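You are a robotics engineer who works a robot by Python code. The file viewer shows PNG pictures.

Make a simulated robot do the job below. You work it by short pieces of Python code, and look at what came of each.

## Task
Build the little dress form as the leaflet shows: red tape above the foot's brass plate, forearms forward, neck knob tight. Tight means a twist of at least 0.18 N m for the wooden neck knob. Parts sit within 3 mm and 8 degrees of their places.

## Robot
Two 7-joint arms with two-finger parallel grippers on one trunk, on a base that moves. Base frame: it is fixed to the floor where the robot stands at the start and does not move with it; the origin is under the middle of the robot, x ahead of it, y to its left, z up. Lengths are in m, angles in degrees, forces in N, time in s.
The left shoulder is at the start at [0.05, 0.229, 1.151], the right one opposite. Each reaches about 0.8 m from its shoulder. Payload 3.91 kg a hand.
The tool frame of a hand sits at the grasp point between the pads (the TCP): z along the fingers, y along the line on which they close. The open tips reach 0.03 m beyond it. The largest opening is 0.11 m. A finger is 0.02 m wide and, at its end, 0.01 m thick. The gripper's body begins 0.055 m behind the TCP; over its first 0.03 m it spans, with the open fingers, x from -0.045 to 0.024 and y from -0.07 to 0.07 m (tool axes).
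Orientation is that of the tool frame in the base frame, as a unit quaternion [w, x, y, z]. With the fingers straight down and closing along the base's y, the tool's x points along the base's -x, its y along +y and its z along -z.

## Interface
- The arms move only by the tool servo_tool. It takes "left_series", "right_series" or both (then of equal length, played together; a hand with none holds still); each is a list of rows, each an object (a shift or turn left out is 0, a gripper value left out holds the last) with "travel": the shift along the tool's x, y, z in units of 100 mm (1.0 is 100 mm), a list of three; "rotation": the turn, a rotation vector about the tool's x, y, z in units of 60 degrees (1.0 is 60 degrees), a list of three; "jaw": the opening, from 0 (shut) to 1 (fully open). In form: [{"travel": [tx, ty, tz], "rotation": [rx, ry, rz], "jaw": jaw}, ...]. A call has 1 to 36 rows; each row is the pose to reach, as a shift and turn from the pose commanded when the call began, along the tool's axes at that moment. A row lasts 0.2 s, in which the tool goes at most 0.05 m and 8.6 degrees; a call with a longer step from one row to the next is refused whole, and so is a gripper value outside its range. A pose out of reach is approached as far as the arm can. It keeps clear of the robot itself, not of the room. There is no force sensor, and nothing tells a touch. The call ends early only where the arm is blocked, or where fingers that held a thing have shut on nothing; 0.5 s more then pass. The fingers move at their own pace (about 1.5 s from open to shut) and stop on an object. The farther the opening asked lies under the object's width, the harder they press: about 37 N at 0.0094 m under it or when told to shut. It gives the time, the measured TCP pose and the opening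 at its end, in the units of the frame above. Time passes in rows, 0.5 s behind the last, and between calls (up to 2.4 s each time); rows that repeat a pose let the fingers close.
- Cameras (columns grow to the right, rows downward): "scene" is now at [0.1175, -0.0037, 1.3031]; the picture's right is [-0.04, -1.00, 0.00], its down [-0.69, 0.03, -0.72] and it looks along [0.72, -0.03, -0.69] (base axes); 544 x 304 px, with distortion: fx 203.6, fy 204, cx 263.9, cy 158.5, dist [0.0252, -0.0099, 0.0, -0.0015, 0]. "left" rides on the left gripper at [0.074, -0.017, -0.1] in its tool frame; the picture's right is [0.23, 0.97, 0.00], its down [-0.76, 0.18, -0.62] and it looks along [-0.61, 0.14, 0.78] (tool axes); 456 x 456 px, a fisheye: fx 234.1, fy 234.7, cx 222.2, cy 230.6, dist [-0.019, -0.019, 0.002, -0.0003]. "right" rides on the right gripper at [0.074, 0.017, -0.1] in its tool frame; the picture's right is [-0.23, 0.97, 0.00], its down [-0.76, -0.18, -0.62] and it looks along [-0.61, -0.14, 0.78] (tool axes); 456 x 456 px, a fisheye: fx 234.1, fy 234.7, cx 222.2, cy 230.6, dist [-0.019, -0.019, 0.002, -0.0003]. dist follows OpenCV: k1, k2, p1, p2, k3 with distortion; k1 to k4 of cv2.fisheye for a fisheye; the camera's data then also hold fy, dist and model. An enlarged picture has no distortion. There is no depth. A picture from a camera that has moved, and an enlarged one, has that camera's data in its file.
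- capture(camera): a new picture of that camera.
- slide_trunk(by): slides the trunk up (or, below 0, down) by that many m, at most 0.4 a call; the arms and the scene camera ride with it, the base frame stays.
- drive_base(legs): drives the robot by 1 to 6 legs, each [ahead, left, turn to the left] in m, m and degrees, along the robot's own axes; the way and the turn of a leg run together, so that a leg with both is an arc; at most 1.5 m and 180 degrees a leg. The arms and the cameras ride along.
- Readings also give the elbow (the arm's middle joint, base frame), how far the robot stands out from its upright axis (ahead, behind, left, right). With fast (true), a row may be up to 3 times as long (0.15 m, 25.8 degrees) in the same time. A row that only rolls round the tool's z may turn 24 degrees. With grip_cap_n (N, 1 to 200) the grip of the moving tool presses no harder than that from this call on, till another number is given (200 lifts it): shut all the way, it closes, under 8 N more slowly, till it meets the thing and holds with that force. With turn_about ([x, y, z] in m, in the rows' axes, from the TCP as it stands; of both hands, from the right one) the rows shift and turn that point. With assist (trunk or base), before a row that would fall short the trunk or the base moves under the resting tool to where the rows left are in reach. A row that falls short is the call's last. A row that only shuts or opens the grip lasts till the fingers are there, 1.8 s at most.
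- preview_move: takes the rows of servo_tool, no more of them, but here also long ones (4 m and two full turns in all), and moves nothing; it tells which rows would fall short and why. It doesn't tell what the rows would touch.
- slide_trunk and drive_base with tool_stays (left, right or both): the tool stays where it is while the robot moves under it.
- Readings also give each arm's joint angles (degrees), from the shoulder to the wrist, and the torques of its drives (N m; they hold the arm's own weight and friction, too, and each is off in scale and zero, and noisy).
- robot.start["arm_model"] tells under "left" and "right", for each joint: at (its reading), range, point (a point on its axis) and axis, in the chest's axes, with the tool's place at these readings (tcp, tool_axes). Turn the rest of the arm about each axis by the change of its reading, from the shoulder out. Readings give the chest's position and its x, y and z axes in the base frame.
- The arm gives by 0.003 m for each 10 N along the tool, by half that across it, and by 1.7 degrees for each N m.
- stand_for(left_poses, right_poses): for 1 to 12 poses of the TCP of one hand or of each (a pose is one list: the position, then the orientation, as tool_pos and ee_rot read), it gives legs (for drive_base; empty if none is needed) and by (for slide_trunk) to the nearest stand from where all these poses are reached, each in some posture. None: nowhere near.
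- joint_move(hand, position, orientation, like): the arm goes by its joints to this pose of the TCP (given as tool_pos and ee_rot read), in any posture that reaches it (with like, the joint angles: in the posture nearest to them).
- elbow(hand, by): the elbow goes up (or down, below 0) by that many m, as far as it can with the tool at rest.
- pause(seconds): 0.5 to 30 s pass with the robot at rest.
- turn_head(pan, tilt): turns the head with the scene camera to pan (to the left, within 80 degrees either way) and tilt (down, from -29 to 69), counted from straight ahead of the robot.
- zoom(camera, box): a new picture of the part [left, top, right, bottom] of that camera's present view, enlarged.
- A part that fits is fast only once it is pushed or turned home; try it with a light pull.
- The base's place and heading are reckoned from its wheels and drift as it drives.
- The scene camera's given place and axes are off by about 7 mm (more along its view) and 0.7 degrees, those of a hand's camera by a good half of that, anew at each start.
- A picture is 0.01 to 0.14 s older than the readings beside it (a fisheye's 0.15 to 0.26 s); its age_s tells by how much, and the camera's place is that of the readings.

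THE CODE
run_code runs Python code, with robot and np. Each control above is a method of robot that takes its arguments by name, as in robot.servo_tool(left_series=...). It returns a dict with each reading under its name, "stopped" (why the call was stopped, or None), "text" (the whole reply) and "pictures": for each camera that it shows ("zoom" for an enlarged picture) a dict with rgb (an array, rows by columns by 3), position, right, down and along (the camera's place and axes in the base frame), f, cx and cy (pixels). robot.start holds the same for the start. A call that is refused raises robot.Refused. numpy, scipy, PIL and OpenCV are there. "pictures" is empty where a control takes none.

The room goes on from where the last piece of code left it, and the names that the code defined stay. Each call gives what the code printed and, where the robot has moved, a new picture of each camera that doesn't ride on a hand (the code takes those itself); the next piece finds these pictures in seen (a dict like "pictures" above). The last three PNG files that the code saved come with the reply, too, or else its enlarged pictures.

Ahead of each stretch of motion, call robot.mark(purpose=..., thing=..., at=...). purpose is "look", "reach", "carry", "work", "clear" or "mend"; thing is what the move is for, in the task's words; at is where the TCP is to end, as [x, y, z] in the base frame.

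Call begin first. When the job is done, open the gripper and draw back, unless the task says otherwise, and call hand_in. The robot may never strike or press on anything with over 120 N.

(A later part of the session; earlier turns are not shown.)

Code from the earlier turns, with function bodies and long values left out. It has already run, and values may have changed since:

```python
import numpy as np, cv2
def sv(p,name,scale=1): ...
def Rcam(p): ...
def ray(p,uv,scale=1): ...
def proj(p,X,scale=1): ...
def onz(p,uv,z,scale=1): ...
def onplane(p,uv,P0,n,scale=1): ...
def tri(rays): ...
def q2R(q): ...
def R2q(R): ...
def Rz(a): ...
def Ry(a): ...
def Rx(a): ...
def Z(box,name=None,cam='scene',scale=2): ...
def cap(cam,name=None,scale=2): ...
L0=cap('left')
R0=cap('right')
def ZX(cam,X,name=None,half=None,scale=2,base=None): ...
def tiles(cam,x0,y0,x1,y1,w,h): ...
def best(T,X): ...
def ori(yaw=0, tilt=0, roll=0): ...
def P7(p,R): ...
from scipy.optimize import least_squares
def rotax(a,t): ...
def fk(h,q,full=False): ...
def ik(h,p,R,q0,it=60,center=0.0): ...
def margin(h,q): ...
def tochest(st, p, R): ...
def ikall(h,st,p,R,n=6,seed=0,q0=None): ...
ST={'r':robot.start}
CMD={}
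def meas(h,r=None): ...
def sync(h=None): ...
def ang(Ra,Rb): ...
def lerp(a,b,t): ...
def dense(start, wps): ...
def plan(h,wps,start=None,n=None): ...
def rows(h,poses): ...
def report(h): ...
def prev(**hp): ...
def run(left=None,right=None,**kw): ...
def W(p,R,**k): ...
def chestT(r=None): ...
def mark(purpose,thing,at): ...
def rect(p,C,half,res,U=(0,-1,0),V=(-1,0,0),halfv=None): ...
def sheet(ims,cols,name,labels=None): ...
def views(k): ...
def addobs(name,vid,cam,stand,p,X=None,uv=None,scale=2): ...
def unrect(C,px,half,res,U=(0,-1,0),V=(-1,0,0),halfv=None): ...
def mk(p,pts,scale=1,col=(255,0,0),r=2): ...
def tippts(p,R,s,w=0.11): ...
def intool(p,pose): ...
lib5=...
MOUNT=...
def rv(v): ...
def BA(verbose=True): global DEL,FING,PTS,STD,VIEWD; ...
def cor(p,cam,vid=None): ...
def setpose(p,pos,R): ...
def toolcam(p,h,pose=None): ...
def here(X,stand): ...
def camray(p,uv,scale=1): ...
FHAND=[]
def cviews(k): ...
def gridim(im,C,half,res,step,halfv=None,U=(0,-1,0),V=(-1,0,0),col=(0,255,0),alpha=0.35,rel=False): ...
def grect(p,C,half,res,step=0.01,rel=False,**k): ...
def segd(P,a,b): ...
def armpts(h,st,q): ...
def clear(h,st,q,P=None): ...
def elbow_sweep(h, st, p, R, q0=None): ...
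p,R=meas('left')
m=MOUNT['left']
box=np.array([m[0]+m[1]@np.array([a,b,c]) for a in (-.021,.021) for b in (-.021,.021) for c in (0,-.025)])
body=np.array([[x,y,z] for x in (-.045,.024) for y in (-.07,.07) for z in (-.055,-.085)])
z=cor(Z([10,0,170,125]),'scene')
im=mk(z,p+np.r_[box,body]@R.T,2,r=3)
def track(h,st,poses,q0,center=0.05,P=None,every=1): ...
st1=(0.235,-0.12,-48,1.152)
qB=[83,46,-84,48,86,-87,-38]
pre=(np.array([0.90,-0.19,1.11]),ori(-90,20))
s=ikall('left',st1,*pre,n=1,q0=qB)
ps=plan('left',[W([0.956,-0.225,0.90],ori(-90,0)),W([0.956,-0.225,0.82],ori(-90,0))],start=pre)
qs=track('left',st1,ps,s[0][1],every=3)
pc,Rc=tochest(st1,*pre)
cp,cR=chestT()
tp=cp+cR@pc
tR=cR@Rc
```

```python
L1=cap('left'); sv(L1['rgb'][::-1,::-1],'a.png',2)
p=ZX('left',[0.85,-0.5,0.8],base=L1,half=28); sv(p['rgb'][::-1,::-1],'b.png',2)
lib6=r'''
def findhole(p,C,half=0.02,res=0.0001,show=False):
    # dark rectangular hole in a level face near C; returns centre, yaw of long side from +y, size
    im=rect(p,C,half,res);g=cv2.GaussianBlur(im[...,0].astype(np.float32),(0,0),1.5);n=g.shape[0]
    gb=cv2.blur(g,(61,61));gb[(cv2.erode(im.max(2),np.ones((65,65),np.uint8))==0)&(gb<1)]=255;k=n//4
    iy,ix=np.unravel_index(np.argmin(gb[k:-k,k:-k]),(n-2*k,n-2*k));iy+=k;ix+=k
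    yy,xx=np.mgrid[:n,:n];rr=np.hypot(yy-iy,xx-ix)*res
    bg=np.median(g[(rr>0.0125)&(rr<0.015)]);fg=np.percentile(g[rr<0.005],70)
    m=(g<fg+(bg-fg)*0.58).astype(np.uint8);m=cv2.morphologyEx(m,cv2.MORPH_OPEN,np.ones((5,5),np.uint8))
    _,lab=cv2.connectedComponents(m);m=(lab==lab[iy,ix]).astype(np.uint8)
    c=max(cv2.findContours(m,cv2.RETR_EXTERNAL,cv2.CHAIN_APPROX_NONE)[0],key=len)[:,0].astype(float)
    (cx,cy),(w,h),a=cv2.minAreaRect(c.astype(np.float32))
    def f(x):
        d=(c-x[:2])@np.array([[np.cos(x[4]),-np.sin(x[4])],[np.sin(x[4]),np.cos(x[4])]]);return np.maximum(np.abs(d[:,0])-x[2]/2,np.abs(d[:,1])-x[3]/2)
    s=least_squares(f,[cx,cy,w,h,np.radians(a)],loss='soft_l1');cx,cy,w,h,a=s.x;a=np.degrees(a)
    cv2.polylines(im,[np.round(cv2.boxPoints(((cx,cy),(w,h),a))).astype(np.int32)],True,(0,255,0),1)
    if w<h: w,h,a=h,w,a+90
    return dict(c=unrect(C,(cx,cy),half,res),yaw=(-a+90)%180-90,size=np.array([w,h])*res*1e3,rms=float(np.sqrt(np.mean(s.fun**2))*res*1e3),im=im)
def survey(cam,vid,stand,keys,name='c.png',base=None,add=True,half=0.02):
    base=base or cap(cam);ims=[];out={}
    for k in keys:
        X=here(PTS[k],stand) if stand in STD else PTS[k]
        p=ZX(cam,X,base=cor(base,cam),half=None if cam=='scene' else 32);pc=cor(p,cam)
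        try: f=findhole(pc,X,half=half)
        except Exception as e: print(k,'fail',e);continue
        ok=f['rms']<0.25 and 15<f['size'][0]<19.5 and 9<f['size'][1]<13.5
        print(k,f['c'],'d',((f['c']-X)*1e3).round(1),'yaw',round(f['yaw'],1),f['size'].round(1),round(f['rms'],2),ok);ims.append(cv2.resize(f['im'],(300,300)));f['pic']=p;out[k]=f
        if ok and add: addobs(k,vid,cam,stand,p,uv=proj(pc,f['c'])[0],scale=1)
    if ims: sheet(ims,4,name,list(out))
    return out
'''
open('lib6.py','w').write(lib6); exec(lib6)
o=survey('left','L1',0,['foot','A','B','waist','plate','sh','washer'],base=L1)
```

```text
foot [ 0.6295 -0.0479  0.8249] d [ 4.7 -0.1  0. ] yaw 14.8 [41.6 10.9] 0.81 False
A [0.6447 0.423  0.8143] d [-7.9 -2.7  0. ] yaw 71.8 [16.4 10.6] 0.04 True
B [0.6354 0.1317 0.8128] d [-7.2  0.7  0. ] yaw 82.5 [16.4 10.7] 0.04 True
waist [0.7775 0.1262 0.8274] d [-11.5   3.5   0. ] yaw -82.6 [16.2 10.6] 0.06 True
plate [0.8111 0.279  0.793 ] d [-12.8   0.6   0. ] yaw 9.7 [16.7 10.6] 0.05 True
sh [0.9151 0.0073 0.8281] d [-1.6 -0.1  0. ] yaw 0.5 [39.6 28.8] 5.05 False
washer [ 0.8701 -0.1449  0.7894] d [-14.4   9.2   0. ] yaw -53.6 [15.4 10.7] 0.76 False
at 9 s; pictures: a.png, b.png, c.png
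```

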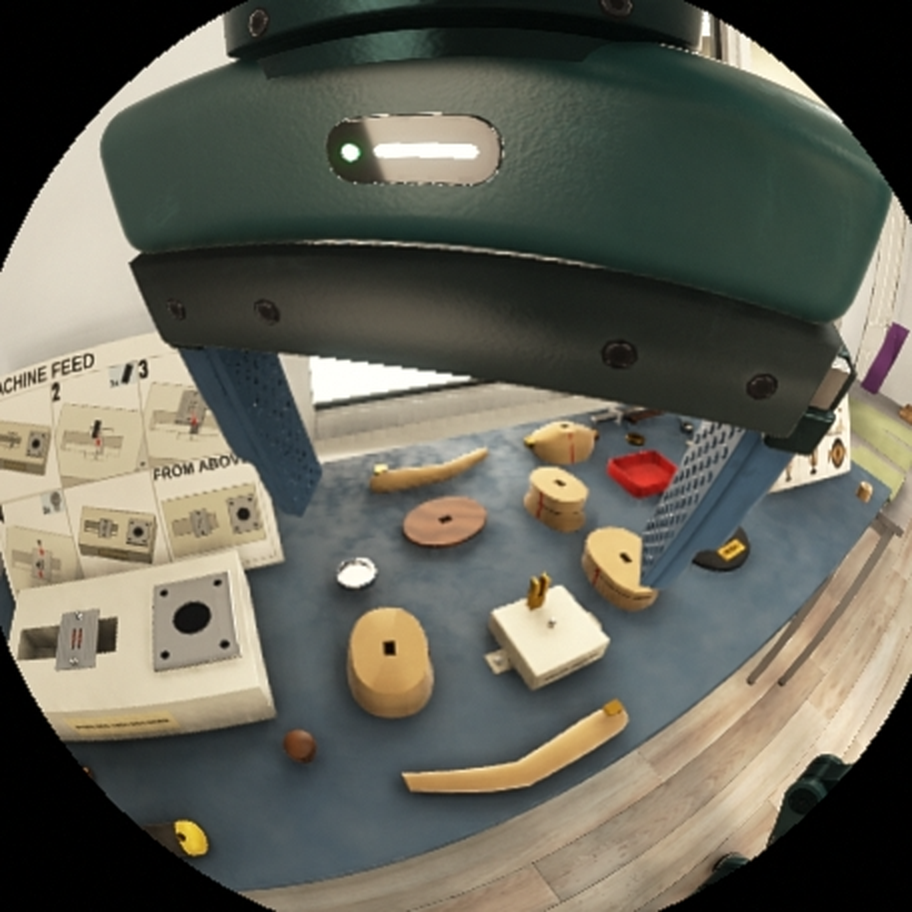

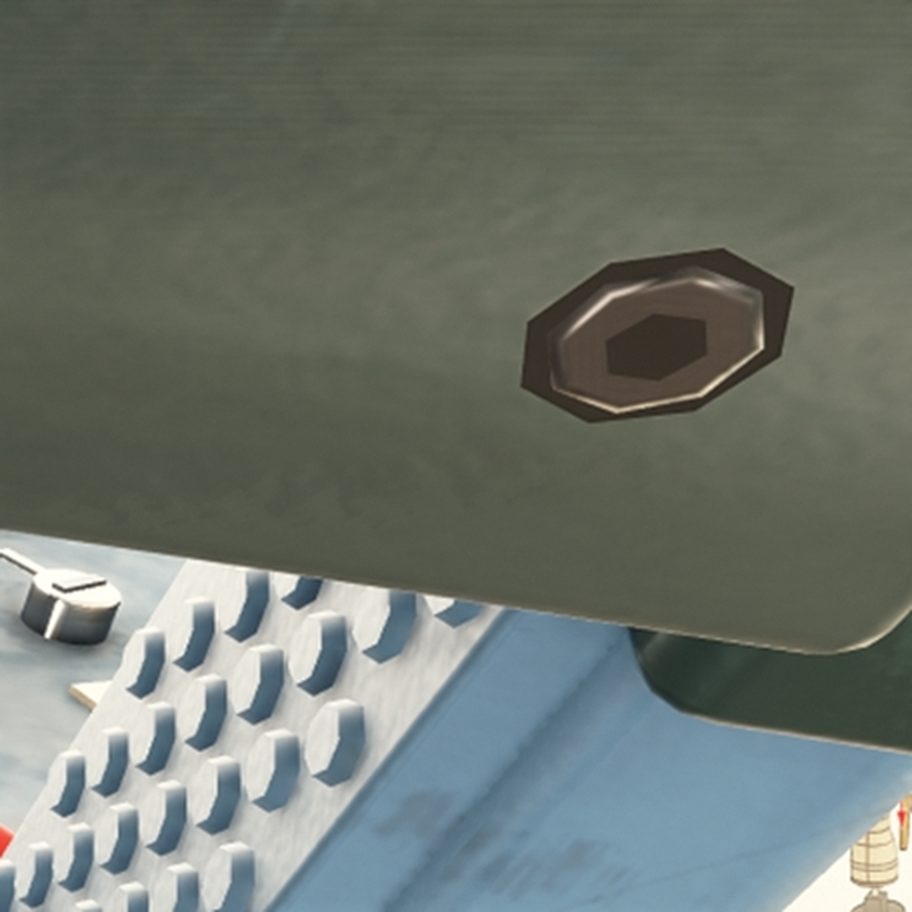

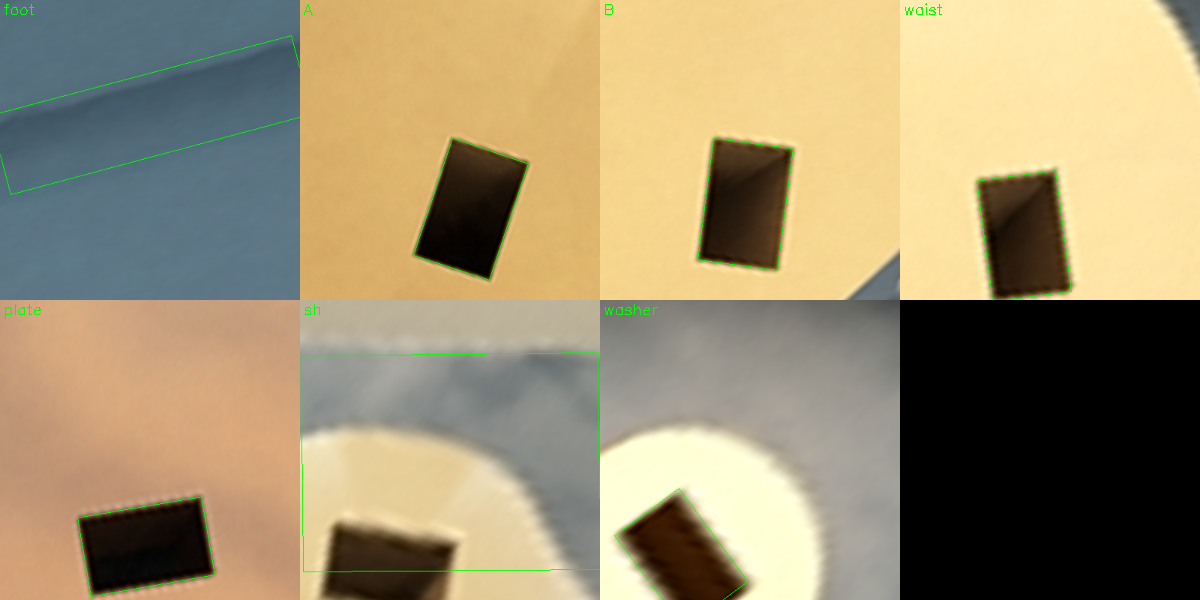

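```python
print(intool(L1,meas('left')),intool(L1,CMD['left']),L1['age_s'])
o=survey('left','L1',0,['A','sh','washer'],base=L1,half=0.035)
BA(2);print({k:(v*([1e3]*3+[57.3]*3)).round(2) for k,v in VIEWD.items()})
p,R=meas('left')
z=[ZX('left',p+R@np.array([0,s*0.055,0.02]),base=L1) for s in (-1,1)]
sheet([mk(toolcam(q,'left'),tippts(np.zeros(3),np.eye(3),s),1.25) for q,s in zip(z,(-1,1))],2,'a.png')
```

```text
(array([ 0.075 , -0.0168, -0.1013]), array([-32.508 , -25.7259,  73.8053])) (array([ 0.0733, -0.0164, -0.1006]), array([-32.5236, -25.6862,  73.5593])) 0.225
A [0.6447 0.423  0.8143] d [-7.9 -2.7  0. ] yaw 71.8 [16.4 10.6] 0.04 True
sh [0.9006 0.0158 0.8281] d [-16.1   8.4   0. ] yaw -9.5 [16.3 10.2] 0.12 True
washer [ 0.8696 -0.1452  0.7894] d [-14.9   8.9   0. ] yaw -53.5 [16.4 10.3] 0.12 True
scene [ 0.2 -2.5  1.1] [-0.91  0.13 -0.58] +- [1.2 1.4 1.3] [0.17 0.11 0.08]
left [-1.4  1.9  3.6] [-0.26  0.58  0.22] +- [0.4 0.5 1.1] [0.14 0.11 0.08]
right [ 4.  -4.4 -3.1] [0.36 0.02 0.18] +- [0.3 0.5 1.2] [0.15 0.1  0.06]
finger [-0.2362  0.2933  0.2257] cost 43.99199519815283 max fing 2.2 {0: array([-0.,  0., -0.])}
A [0.6491 0.4243 0.8153] [1.2 0.8 1.5]
B [0.6403 0.131  0.8127] [1.1 0.8 1.5]
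bobbin [ 0.7619 -0.1668  0.7884] [1.4 0.8 1.8]
foot [ 0.6228 -0.0471  0.8236] [1.1 0.7 1.4]
fork [0.6324 0.2611 0.8093] [1.1 0.7 1.5]
frFL [ 0.591  -0.0196  0.7909] [1.1 0.7 1.4]
frFR [ 0.5889 -0.0716  0.7906] [1.1 0.7 1.5]
frNL [ 0.5689 -0.0186  0.7908] [1.1 0.7 1.4]
frNR [ 0.5665 -0.0707  0.7907] [1.1 0.7 1.4]
hookF [0.4951 0.2809 0.8153] [1.  0.7 1.3]
neck [ 0.4777 -0.536   0.8026] [1.4 1.1 2. ]
plate [0.8206 0.2782 0.792 ] [1.4 0.9 1.8]
sh [0.9149 0.0081 0.8251] [1.5 0.9 2. ]
waist [0.7865 0.1228 0.826 ] [1.2 0.8 1.7]
washer [ 0.8822 -0.1535  0.7867] [1.5 0.9 2.1]
big [('plate', 'L1', np.float64(0.7))]
{'L0': array([-1.67, -0.82, -1.26, -0.04,  0.11, -0.  ]), 'L1': array([ 1.16,  0.84,  2.25, -0.01, -0.15,  0.02]), 'R0': array([-0.1 , -0.18, -0.12, -0.  , -0.  ,  0.02]), 'R1': array([ 0.21,  0.21,  0.22,  0.04,  0.  , -0.03]), 'S': array([ 0.13, -0.04, -0.47, -0.01,  0.02, -0.  ]), 'S0': array([-0.09,  0.03,  0.49,  0.01, -0.01,  0.01])}
at 9 s; pictures: c.png, a.png
```

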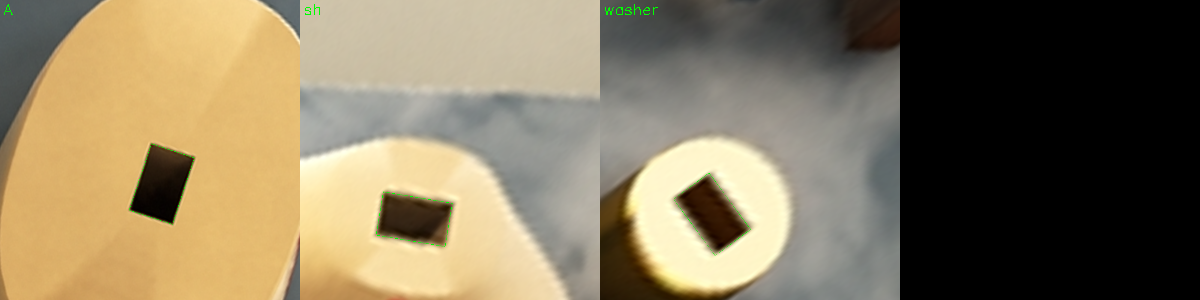

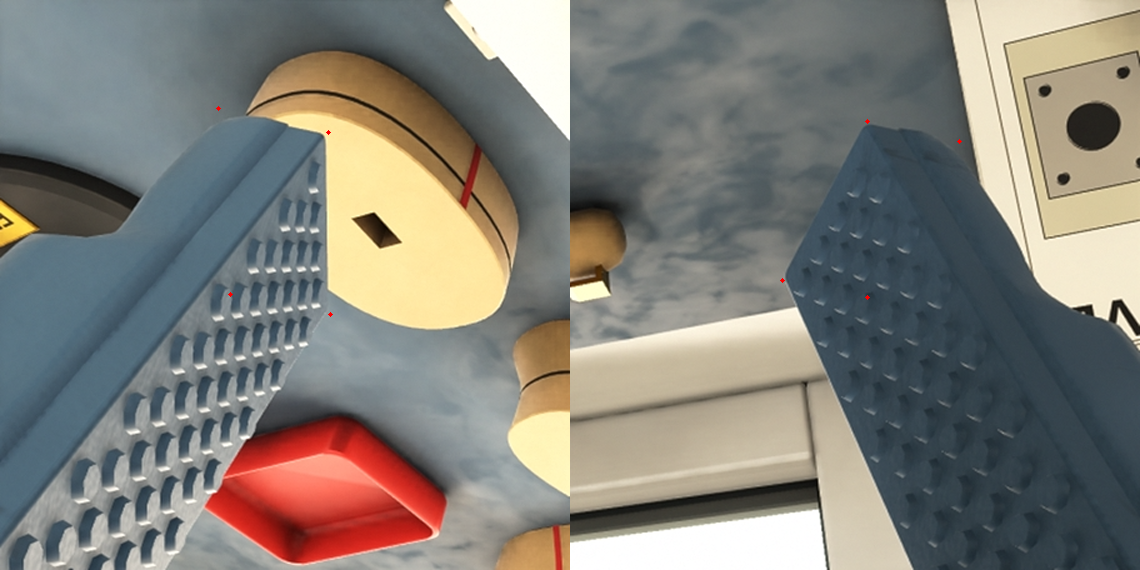

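```python
lib5=lib5.replace("(v/np.array([.0007]*3+[.0008]*3)).ravel()","(v/np.array([[.0007]*3+[.0015]*3 if k[0]=='S' else [.0015]*3+[.0035]*3 for k in vids])).ravel()");open('lib5.py','w').write(lib5);exec(lib5)
BA(2)
def base(): return np.array(ST['r']['robot x, y, heading'],float)
def stand(): b=base();return (b[0],b[1],b[2],ST['r']['chest position'][2])
def carry_cmd(r,stay=()):
    p0,R0_=chestT();p1,R1_=chestT(r);ST['r']=r
    for h in CMD:
        if h not in stay: CMD[h]=(p1+R1_@R0_.T@(CMD[h][0]-p0),R1_@R0_.T@CMD[h][1])
def legto(x,y,hd):
    b=base();d=Rz(-b[2])[:2,:2]@(np.array([x,y])-b[:2]);th=np.radians(hd-b[2])
    if abs(th)>1e-4: d=np.linalg.solve(np.array([[np.sin(th),-(1-np.cos(th))],[1-np.cos(th),np.sin(th)]])/th,d)
    return [float(d[0]),float(d[1]),float(hd-b[2])]
def drive(x,y,hd,**kw):
    leg=legto(x,y,hd);r=robot.drive_base(legs=[leg],**kw);ts=kw.get('tool_stays');carry_cmd(r,('left','right') if ts=='both' else (ts,))
    print('leg',leg,'->',base(),r['stopped']);report('left');report('right');return r
def head(pan,tilt):
    r=robot.turn_head(pan=float(pan),tilt=float(tilt));ST['r']=r;print('head',r['head pan, tilt']);return r
def trunk(by,**kw):
    r=robot.slide_trunk(by=float(by),**kw);ts=kw.get('tool_stays');carry_cmd(r,('left','right') if ts=='both' else (ts,));print('trunk',r['chest position'],r['stopped']);report('left');report('right');return r
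print(legto(*st1[:3]))
```

```text
scene [ 0.6 -1.9  0.5] [-0.75  0.14 -0.65] +- [1.5 1.8 1.5] [0.23 0.15 0.12]
left [-0.7  2.1  3.1] [-0.28  0.36  0.14] +- [0.5 0.7 1.3] [0.22 0.18 0.11]
right [ 4.  -4.6 -3.7] [0.18 0.02 0.06] +- [0.5 0.7 1.3] [0.22 0.17 0.11]
finger [-0.2004  0.4112 -0.0441] cost 21.654707518686955 max fing 1.6 {0: array([-0.,  0., -0.])}
A [0.6498 0.4239 0.8155] [1.8 1.4 2.1]
B [0.6405 0.1304 0.8137] [1.8 1.2 1.9]
bobbin [ 0.7614 -0.1674  0.7912] [2.2 1.3 2.3]
foot [ 0.6227 -0.0479  0.8256] [1.7 1.1 1.9]
fork [0.6329 0.2604 0.8099] [1.7 1.2 1.9]
frFL [ 0.591  -0.0206  0.7928] [1.8 1.1 1.9]
frFR [ 0.5888 -0.0725  0.7928] [1.8 1.1 1.9]
frNL [ 0.5689 -0.0196  0.7927] [1.7 1.1 1.8]
frNR [ 0.5664 -0.0716  0.7928] [1.8 1.1 1.9]
hookF [0.4956 0.2804 0.8153] [1.6 1.1 1.8]
neck [ 0.4775 -0.5351  0.806 ] [2.1 1.9 2.6]
plate [0.8208 0.2774 0.7934] [2.2 1.4 2.3]
sh [0.9143 0.0073 0.8277] [2.4 1.4 2.6]
waist [0.7864 0.1221 0.8277] [2.  1.2 2.1]
washer [ 0.8814 -0.1541  0.7897] [2.4 1.4 2.6]
big []
[0.2735228122661999, -0.014826059096708394, -47.9]
at 9 s; pictures: none, as the robot has not moved
```

```python
mark('reach','pole',pre[0])
r=drive(*st1[:3])
head(45,40)
L2=cap('left'); sv(L2['rgb'][::-1,::-1],'a.png',2)
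R2=cap('right'); sv(R2['rgb'][::-1,::-1],'b.png',2)
S2=cap('scene','c.png',2.5);print(S2['position'])
```

```text
leg [0.2735228122661999, -0.014826059096708394, -47.9] -> [  0.2357  -0.1221 -47.3   ] None
t=11.9 left p=[ 0.9036 -0.1855  1.1103] err_mm=[-1.5  0.8  0. ] err_deg=[0.05 0.04 0.17] grip=0.1099 stopped=None
   q [99.8, 70.4, -77.6, 79.1, 99.9, -94.8, -30.4] tau [10.64, -1.05, 5.47, 0.54, 0.38, 0.36, 0.07] elbow [0.7338, 0.1007, 1.1774] chest [0.2394, -0.123, 1.1524]
t=11.9 right p=[ 0.2457 -0.7536  1.2597] err_mm=[-2.4 -0.2 -0.2] err_deg=[ 0.14 -0.08 -0.13] grip=0.1101 stopped=None
   q [117.5, 66.8, -73.2, 88.1, -91.4, 104.6, -158.8] tau [10.9, -6.27, 2.51, -1.17, -0.32, -0.71, 0.04] elbow [-0.0202, -0.5939, 1.22] chest [0.2394, -0.123, 1.1524]
head [45.1, 40.0]
[ 0.3496 -0.1481  1.309 ]
at 13 s; pictures: scene, a.png, b.png, c.png
```

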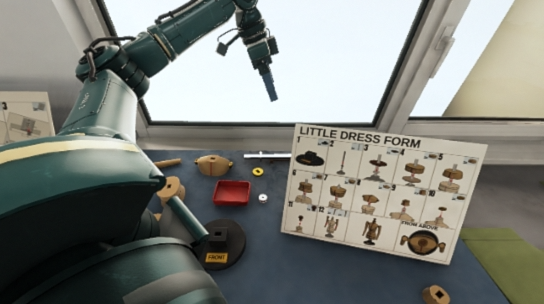

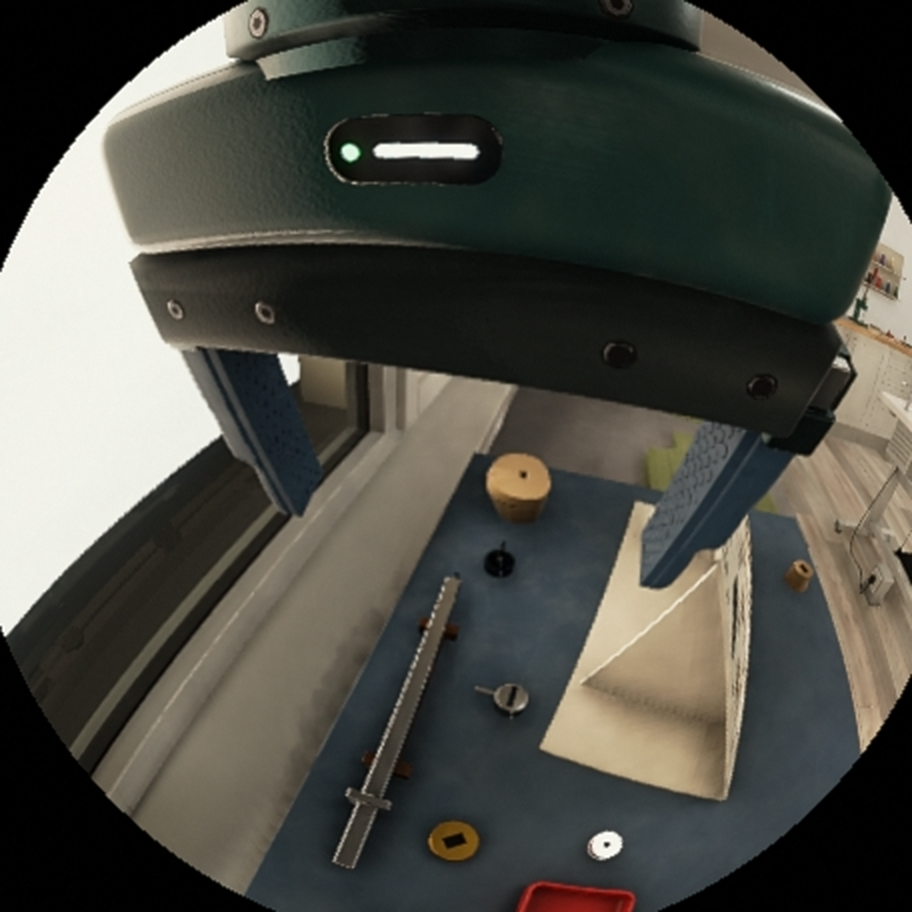

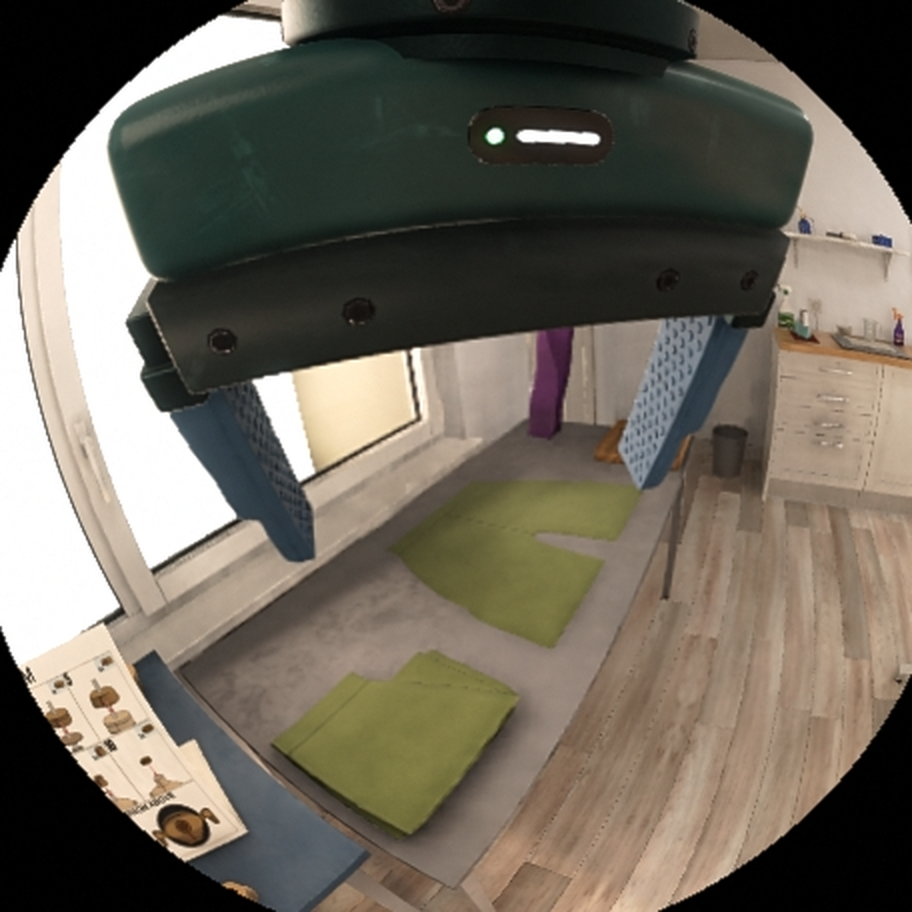

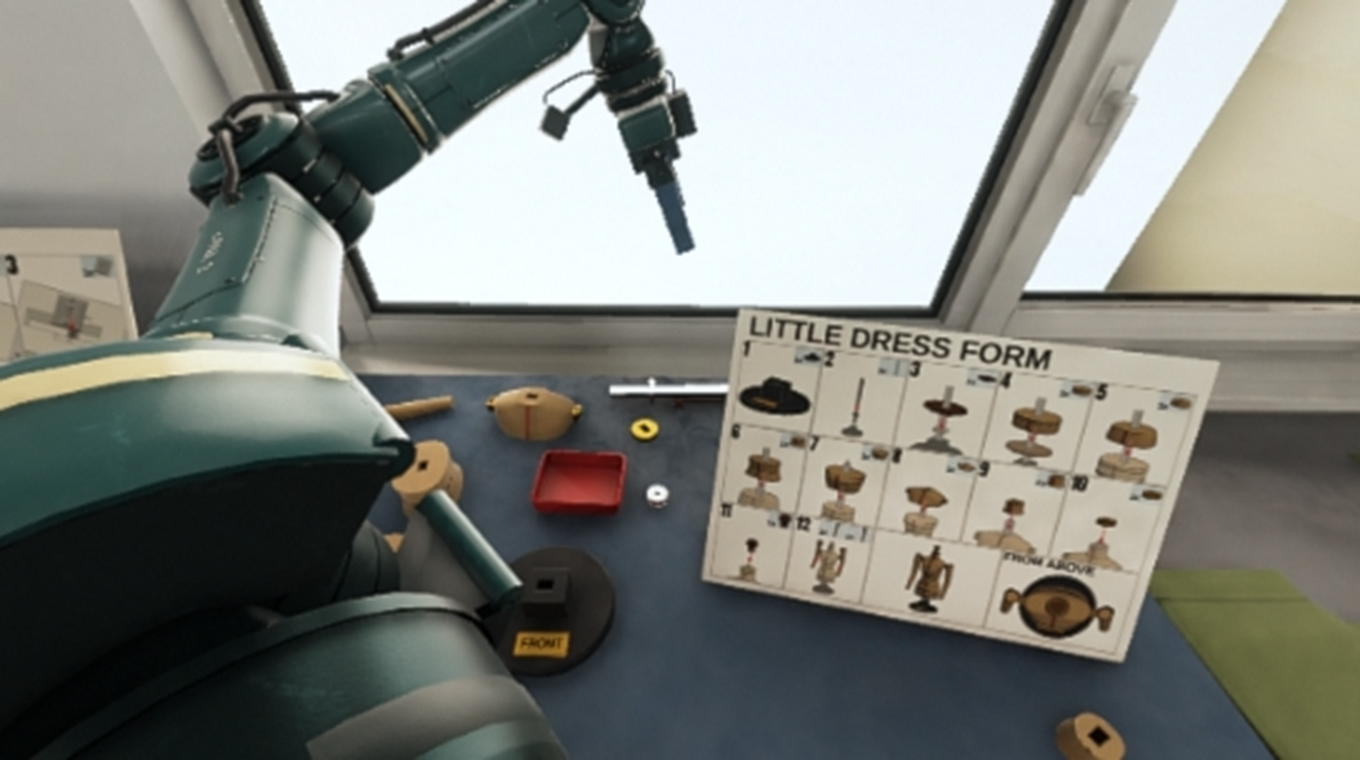

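```python
o=survey('scene','S2',1,['foot','waist','sh','washer','neck'],base=S2,half=0.03)
o=survey('left','L2',1,['washer','neck'],base=L2,half=0.03)
BA(1)
cL2=cor(L2,'left','L2');Xc=onz(cL2,(911-523,911-474),0.832,2);print(Xc)
pch=ZX('left',Xc-[0,0,0.02],base=cL2,half=28);sv(pch['rgb'][::-1,::-1],'a.png',2)
f=findhole(cor(pch,'left','L2'),Xc);print(f['c'],f['yaw'],f['size'])
addobs('chest','L2','left',1,pch,uv=proj(cor(pch,'left','L2'),f['c'])[0],scale=1)
pa=cor(ZX('scene',[0.955,-0.18,0.8],base=S2),'scene','S2');pb=cor(ZX('left',[0.955,-0.17,0.8],base=cL2,half=50),'left','L2');pc=cor(ZX('left',[0.955,-0.36,0.8],base=cL2,half=45),'left','L2')
sheet([grect(q,[0.955,y,0.804],0.12,0.0002,0.01,halfv=0.03) for q,y in ((pa,-0.2),(pb,-0.2),(pc,-0.36))],1,'b.png')
sv(grect(cor(pch,'left','L2'),f['c'],0.12,0.0003,0.02),'c.png')
```

```text
foot [ 0.6232 -0.0472  0.8256] d [0.5 0.7 0. ] yaw -2.3 [16.7 10.4] 0.06 True
waist [0.7861 0.1243 0.8277] d [-0.3  2.2  0. ] yaw -82.5 [16.6 10.6] 0.06 True
sh [0.9153 0.0104 0.8277] d [1.  3.1 0. ] yaw -10.0 [16.7 10.7] 0.06 True
washer [ 0.8832 -0.1513  0.7897] d [1.8 2.8 0. ] yaw -54.5 [16.5 10.4] 0.07 True
neck [ 0.4817 -0.5352  0.806 ] d [ 4.2 -0.   0. ] yaw 25.2 [16.6 10.7] 0.04 True
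washer [ 0.8834 -0.1539  0.7897] d [2.1 0.2 0. ] yaw -54.5 [16.7 10.8] 0.03 True
neck [ 0.4776 -0.5402  0.806 ] d [ 0.2 -5.1  0. ] yaw 24.7 [16.9 10.7] 0.07 True
scene [ 0.4 -2.3  0.3] [-0.78  0.19 -0.67] +- [1.4 1.4 1.4] [0.18 0.14 0.11]
left [-0.9  2.3  2.9] [-0.23  0.4   0.15] +- [0.5 0.6 1.2] [0.19 0.16 0.1 ]
right [ 4.1 -4.6 -3.9] [ 0.17 -0.02  0.05] +- [0.5 0.7 1.2] [0.2  0.16 0.11]
finger [-0.1932  0.4695 -0.0635] cost 22.724449577459964 max fing 1.6 {0: array([-0., -0., -0.]), 1: array([0.41, 0.37, 0.4 ])}
big []
[ 0.9052 -0.6036  0.832 ]
[ 0.9065 -0.6049  0.832 ] 13.38583704588416 [16.675 10.28 ]
at 13 s; pictures: a.png, b.png, c.png
```

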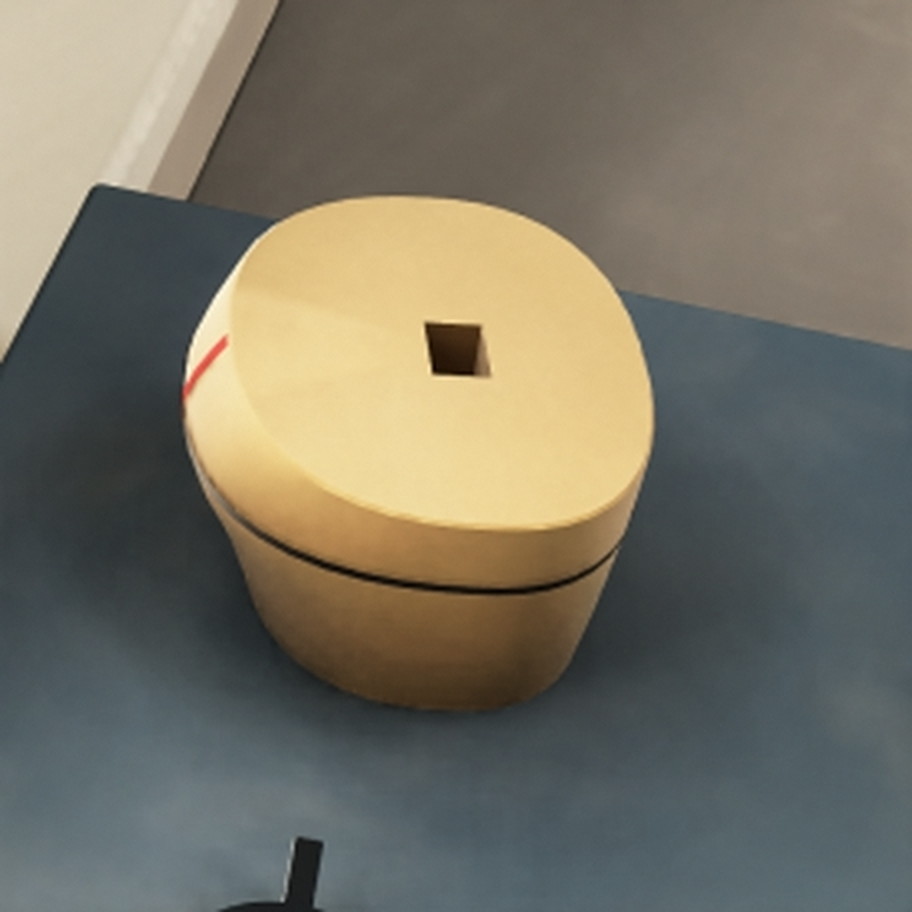

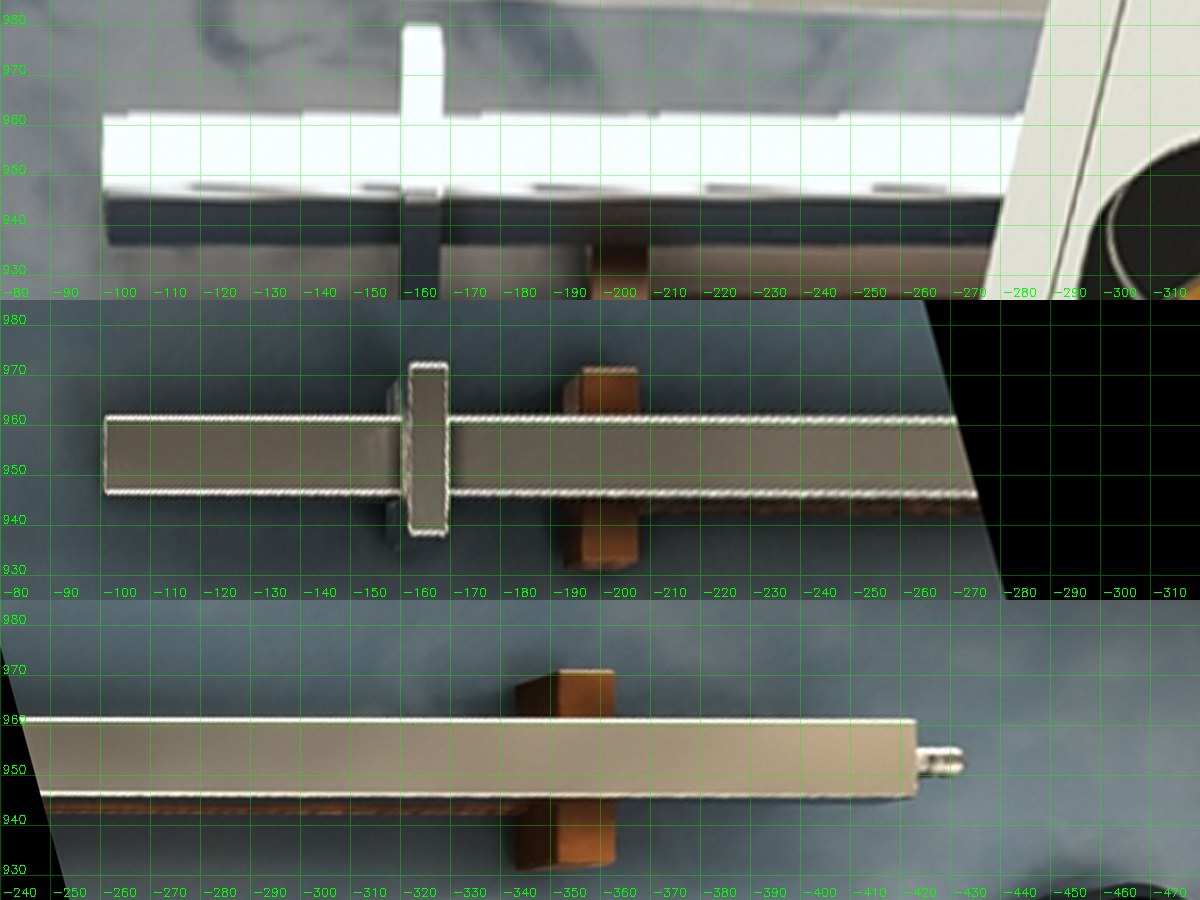

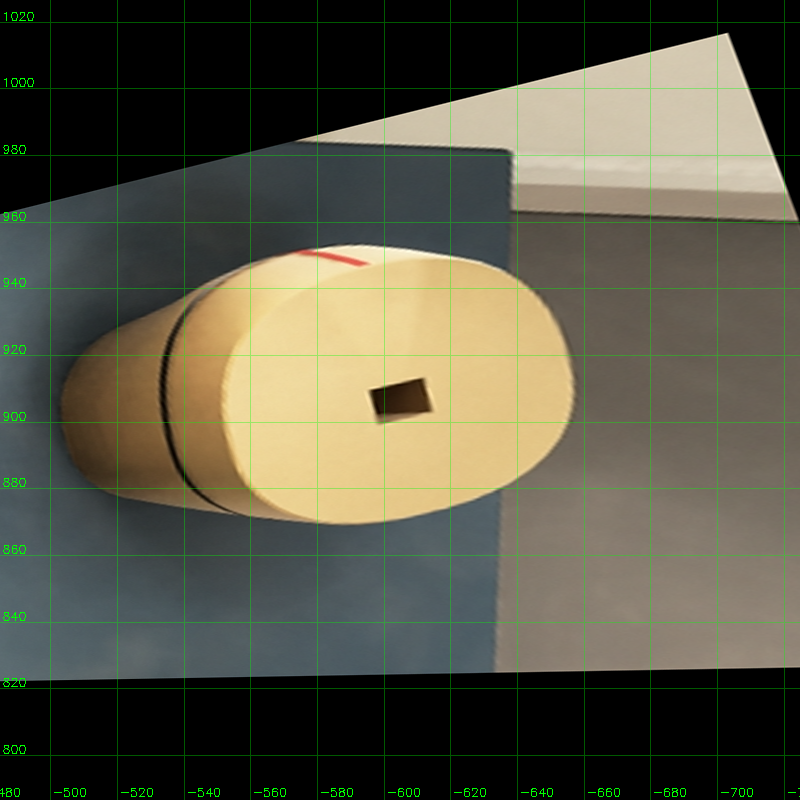

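```python
Rg=ori(-90.1,0)
ps=plan('left',[W([0.954,-0.222,0.93],Rg,jaw=0.045),W([0.954,-0.222,0.85],Rg,jaw=0.045,v=0.03)])
prev(left=ps)
mark('reach','pole',[0.954,-0.222,0.818])
r=run(left=ps)
L3=cap('left'); sv(L3['rgb'][::-1,::-1],'a.png',2)
o=survey('left','L3',1,['washer'],base=L3)
BA(1)
cL3=cor(L3,'left')
pb=cor(ZX('left',[0.955,-0.18,0.8],base=cL3,half=110),'left')
ps_=cor(ZX('scene',[0.955,-0.2,0.82]),'scene','S2')
sheet([grect(pb,[0.955,-0.2,0.804],0.12,0.0002,0.01,halfv=0.03),mk(ps_,tippts(*meas('left'),-1,0.045),2)],1,'b.png')
```

```text
{'left': 9} every row is in reach
t=15.6 left p=[ 0.9536 -0.2219  0.8496] err_mm=[-0.4  0.1 -0.4] err_deg=[-0.08 -0.08  0.1 ] grip=0.0444 stopped=None
   q [77.3, 49.3, -89.3, 51.6, 89.0, -77.7, -40.1] tau [15.03, 3.0, 4.27, 0.89, 0.14, 0.1, 0.14] elbow [0.7468, -0.0127, 1.1026] chest [0.2389, -0.1222, 1.1513]
washer [ 0.8855 -0.1523  0.7895] d [2.3 0.1 0. ] yaw -54.3 [16.2 10.5] 0.03 True
scene [ 0.5 -2.2  0.5] [-0.78  0.18 -0.66] +- [1.4 1.4 1.4] [0.18 0.13 0.11]
left [-0.9  2.3  3. ] [-0.24  0.43  0.16] +- [0.5 0.6 1.2] [0.19 0.16 0.1 ]
right [ 4.1 -4.6 -3.8] [ 0.17 -0.    0.06] +- [0.5 0.7 1.2] [0.2  0.16 0.11]
finger [-0.1975  0.4447 -0.0733] cost 23.19472236846436 max fing 1.6 {0: array([-0., -0., -0.]), 1: array([0.49, 0.39, 0.4 ])}
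big []
at 16 s; pictures: scene, a.png, c.png, b.png
```

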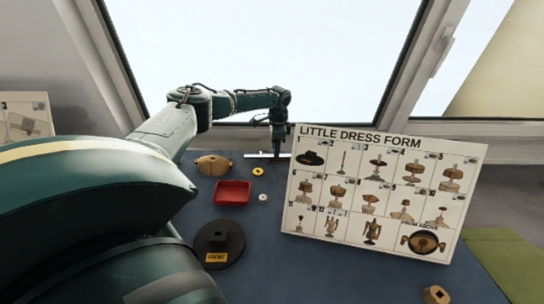

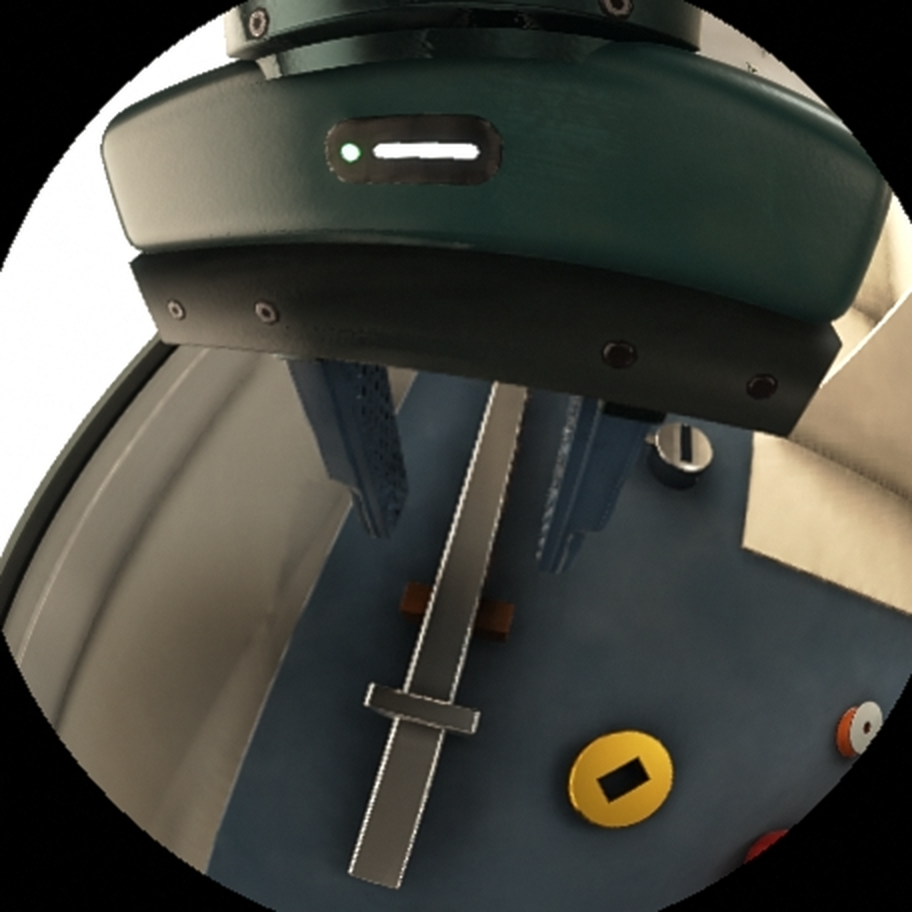

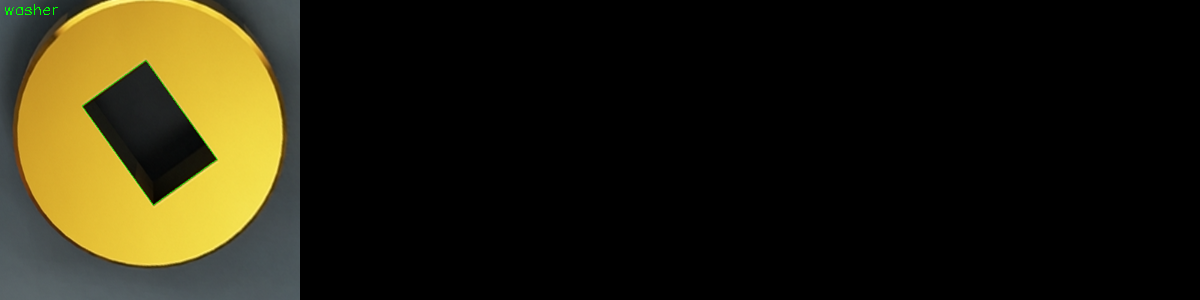

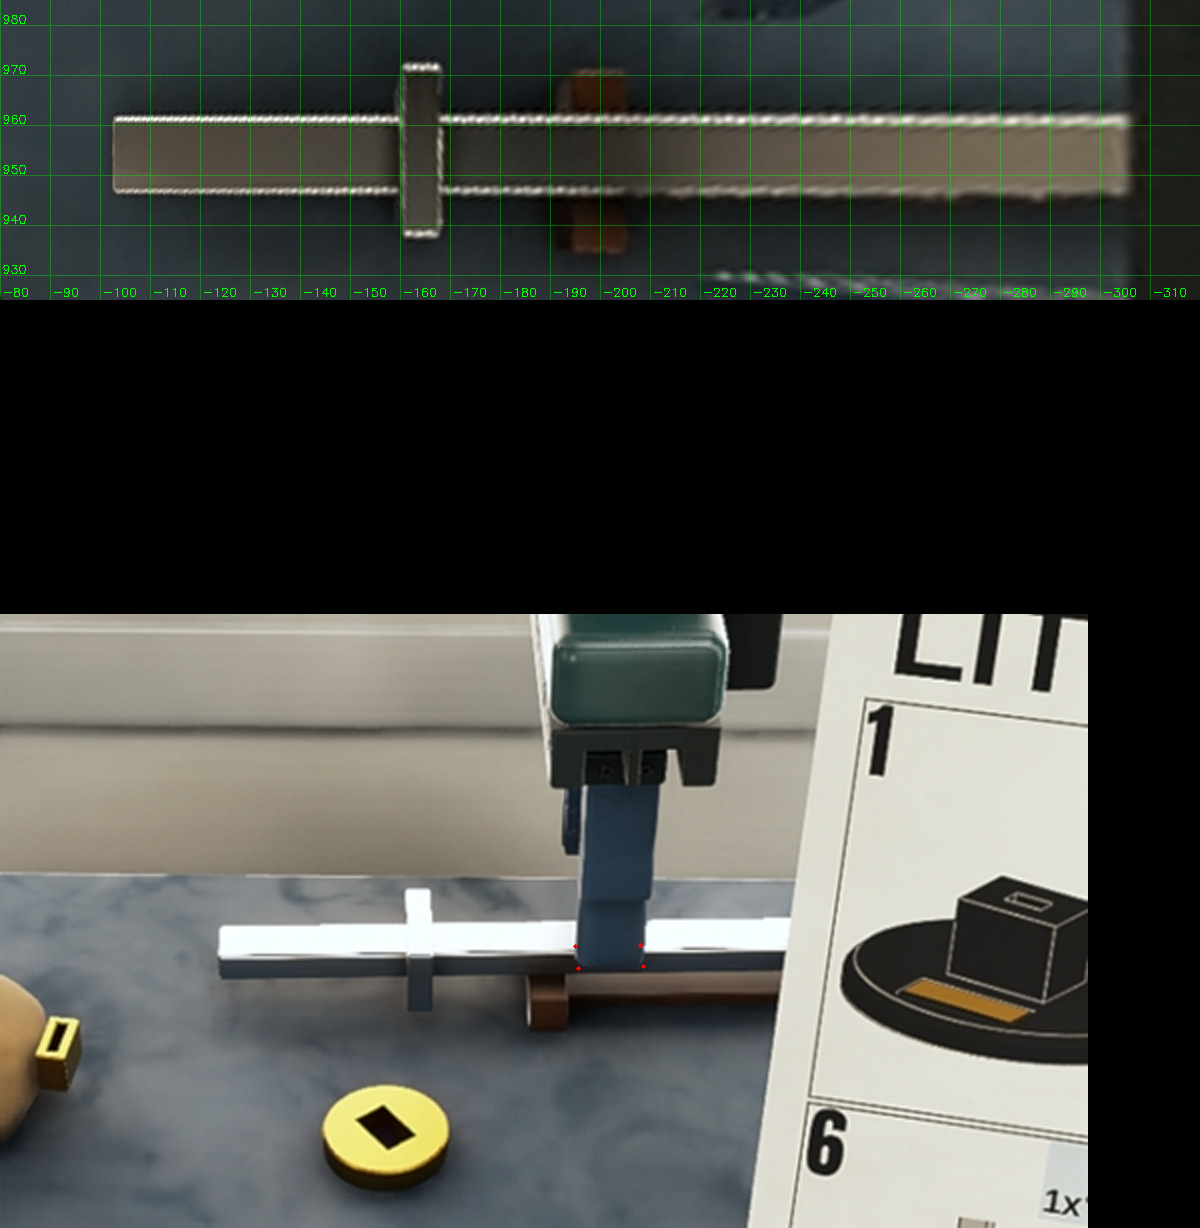

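```python
print(intool(L3,meas('left')),intool(L2,(np.array([0.9036,-0.1855,1.1103]),ori(-89.3,20))))
print(cL3['position'],cor(L3,'left','L3')['position'],meas('left')[0])
p,R=meas('left');w=ST['r']['left_grip_width']
z=[ZX('left',p+R@np.array([0,s*w/2,0.02]),base=L3) for s in (-1,1)]
sheet([mk(toolcam(q,'left'),tippts(np.zeros(3),np.eye(3),s,w),1.25) for q,s in zip(z,(-1,1))],2,'a.png')
```

```text
(array([ 0.0751, -0.0172, -0.1002]), array([-32.615 , -25.7533,  73.6803])) (array([ 0.0739, -0.0161, -0.1005]), array([-32.5258, -25.8693,  73.7913]))
[ 0.9362 -0.1504  0.9488] [ 0.9353 -0.1505  0.9491] [ 0.9536 -0.2219  0.8496]
at 16 s; pictures: a.png
```

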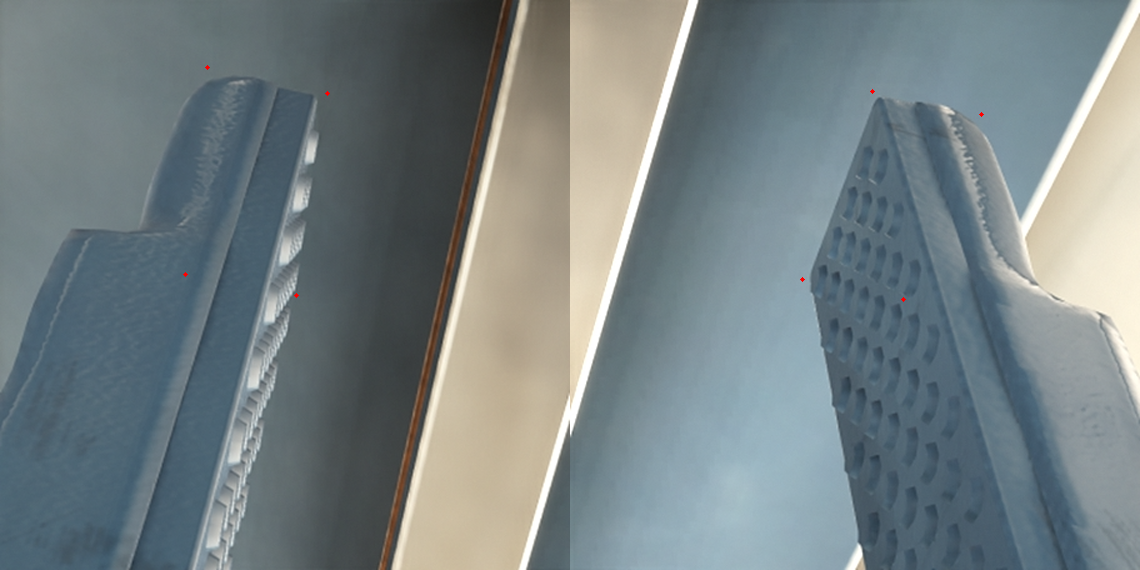

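```python
FHAND+= [('left',1,-1,0.0445,camray(z[0],(316,95),1.25)),('left',1,1,0.0445,camray(z[1],(308,97),1.25)),('left',-1,1,0.0445,camray(z[1],(240,280),1.25))]
FHAND[:]=[f for f in FHAND if not (f[3]==0.11 and f[1]==-1 and ((f[0]=='left' and f[2]==-1) or (f[0]=='right' and f[2]==1)))]
def addc(name,vid,cam,stand,raw,corp,X): addobs(name,vid,cam,stand,raw,uv=proj(corp,X)[0],scale=1)
cS2=cor(S2,'scene','S2')
for nm,a,b,c in [('ptip',(0.9541,-0.1007),(0.9541,-0.1005),(0.9542,-0.1026)),('pcol',(0.9552,-0.1657),(0.963,-0.1645),(0.955,-0.1645))]:
    addc(nm,'L2','left',1,L2,cL2,[*a,0.804]);addc(nm,'S2','scene',1,S2,cS2,[*b,0.804]);addc(nm,'L3','left',1,L3,cL3,[*c,0.804])
BA(2);print({k:(v*([1e3]*3+[57.3]*3)).round(2) for k,v in VIEWD.items()});print(here(PTS['ptip'],1))
```

```text
scene [ 0.  -2.8 -0.4] [-0.94  0.2  -0.61] +- [1.4 1.3 1.2] [0.15 0.13 0.11]
left [-0.9  2.6  2.2] [-0.11  0.42  0.2 ] +- [0.4 0.6 0.9] [0.17 0.15 0.11]
right [ 4.2 -4.1 -4.4] [ 0.29 -0.04  0.16] +- [0.5 0.6 0.9] [0.19 0.16 0.12]
finger [-0.2166  0.8     0.0356] cost 22.73101599149462 max fing 1.1 {0: array([-0., -0., -0.]), 1: array([0.04, 1.1 , 0.41])}
A [0.6502 0.4251 0.8142] [1.4 1.2 1.8]
B [0.6407 0.1307 0.8122] [1.2 1.1 1.4]
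bobbin [ 0.7618 -0.1681  0.789 ] [1.4 1.2 1.6]
foot [ 0.6226 -0.048   0.8241] [1.1 1.  1.4]
fork [0.633  0.2611 0.8088] [1.3 1.1 1.6]
frFL [ 0.5908 -0.0206  0.7914] [1.1 1.  1.4]
frFR [ 0.5885 -0.0726  0.7913] [1.2 1.  1.4]
frNL [ 0.5686 -0.0195  0.7913] [1.1 1.  1.4]
frNR [ 0.5661 -0.0717  0.7914] [1.1 1.  1.4]
hookF [0.4952 0.2812 0.8147] [1.1 1.1 1.5]
neck [ 0.4761 -0.5363  0.8052] [1.5 1.7 2. ]
pcol [ 0.9535 -0.1674  0.8084] [1.7 1.4 2.1]
plate [0.8218 0.2781 0.7914] [1.5 1.2 1.7]
ptip [ 0.9543 -0.1035  0.8008] [1.7 1.4 2. ]
sh [0.9156 0.007  0.8253] [1.6 1.3 1.7]
waist [0.7871 0.1223 0.8258] [1.3 1.1 1.5]
washer [ 0.8825 -0.1548  0.7869] [1.5 1.3 1.7]
big []
{'L0': array([-0.12, -0.01, -1.  ,  0.  ,  0.2 ,  0.  ]), 'L1': array([ 0.15,  1.53,  1.3 ,  0.04, -0.52,  0.05]), 'L2': array([-0.34,  0.24, -0.9 ,  0.08,  0.01,  0.05]), 'L3': array([-0.28, -0.07,  2.31,  0.  ,  0.04, -0.  ]), 'R0': array([-0.33, -0.55, -0.17, -0.04,  0.04, -0.02]), 'R1': array([ 0.2 , -0.45,  0.19,  0.06,  0.03, -0.08]), 'S': array([ 0.02, -0.09, -0.09, -0.03,  0.02, -0.  ]), 'S0': array([-0.11,  0.12,  0.36,  0.03, -0.03,  0.02]), 'S2': array([ 0.13, -0.04, -0.21, -0.02,  0.03, -0.02])}
[ 0.9547 -0.1     0.8008]
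at 16 s; pictures: none, as the robot has not moved
```

```python
def hold(h,jaw,n=1,pose=None):
    p,R=pose or CMD[h];return [(p,R,jaw)]*n
ps=plan('left',[W([0.954,-0.222,0.8145],Rg,v=0.02,jaw=0.032)]);ps+=hold('left',0,1,ps[-1][:2])
r=run(left=ps)
g0=ZX('left',[0.955,-0.18,0.8],half=110)
mark('carry','pole',[0.93,-0.17,0.95])
r=run(left=plan('left',[W([0.954,-0.222,0.86],Rg,v=0.025,r=0.02),W([0.93,-0.17,0.95],Rg)]))
g1=ZX('left',meas('left')[0]+[0,0.042,-0.015],half=110)
sheet([grect(toolcam(q,'left'),[0.04,0,0.015],0.1,0.0002,0.01,halfv=0.025,U=(1,0,0),V=(0,1,0)) for q in (g0,g1)],1,'a.png')
ZX('scene',meas('left')[0],'b.png',half=80)
```

```text
t=17.5 left p=[ 0.9524 -0.2214  0.8149] err_mm=[-1.6  0.6  0.4] err_deg=[-0.08 -0.08  0.1 ] grip=0.0154 stopped=None
   q [73.3, 47.3, -88.7, 48.2, 88.8, -74.1, -41.4] tau [15.08, 3.27, 3.7, 0.74, 0.32, 0.02, 0.07] elbow [0.7451, -0.0166, 1.0871] chest [0.2389, -0.1221, 1.1513]
t=19.1 left p=[ 0.9302 -0.1694  0.951 ] err_mm=[0.2 0.6 1. ] err_deg=[ 0.16 -0.16  0.26] grip=0.0154 stopped=None
   q [86.2, 64.2, -86.2, 72.4, 88.1, -89.9, -34.4] tau [14.25, 1.05, 6.46, 0.31, 0.3, 0.06, 0.08] elbow [0.7466, 0.067, 1.1418] chest [0.2379, -0.1234, 1.1519]
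at 20 s; pictures: scene, a.png, b.png
```

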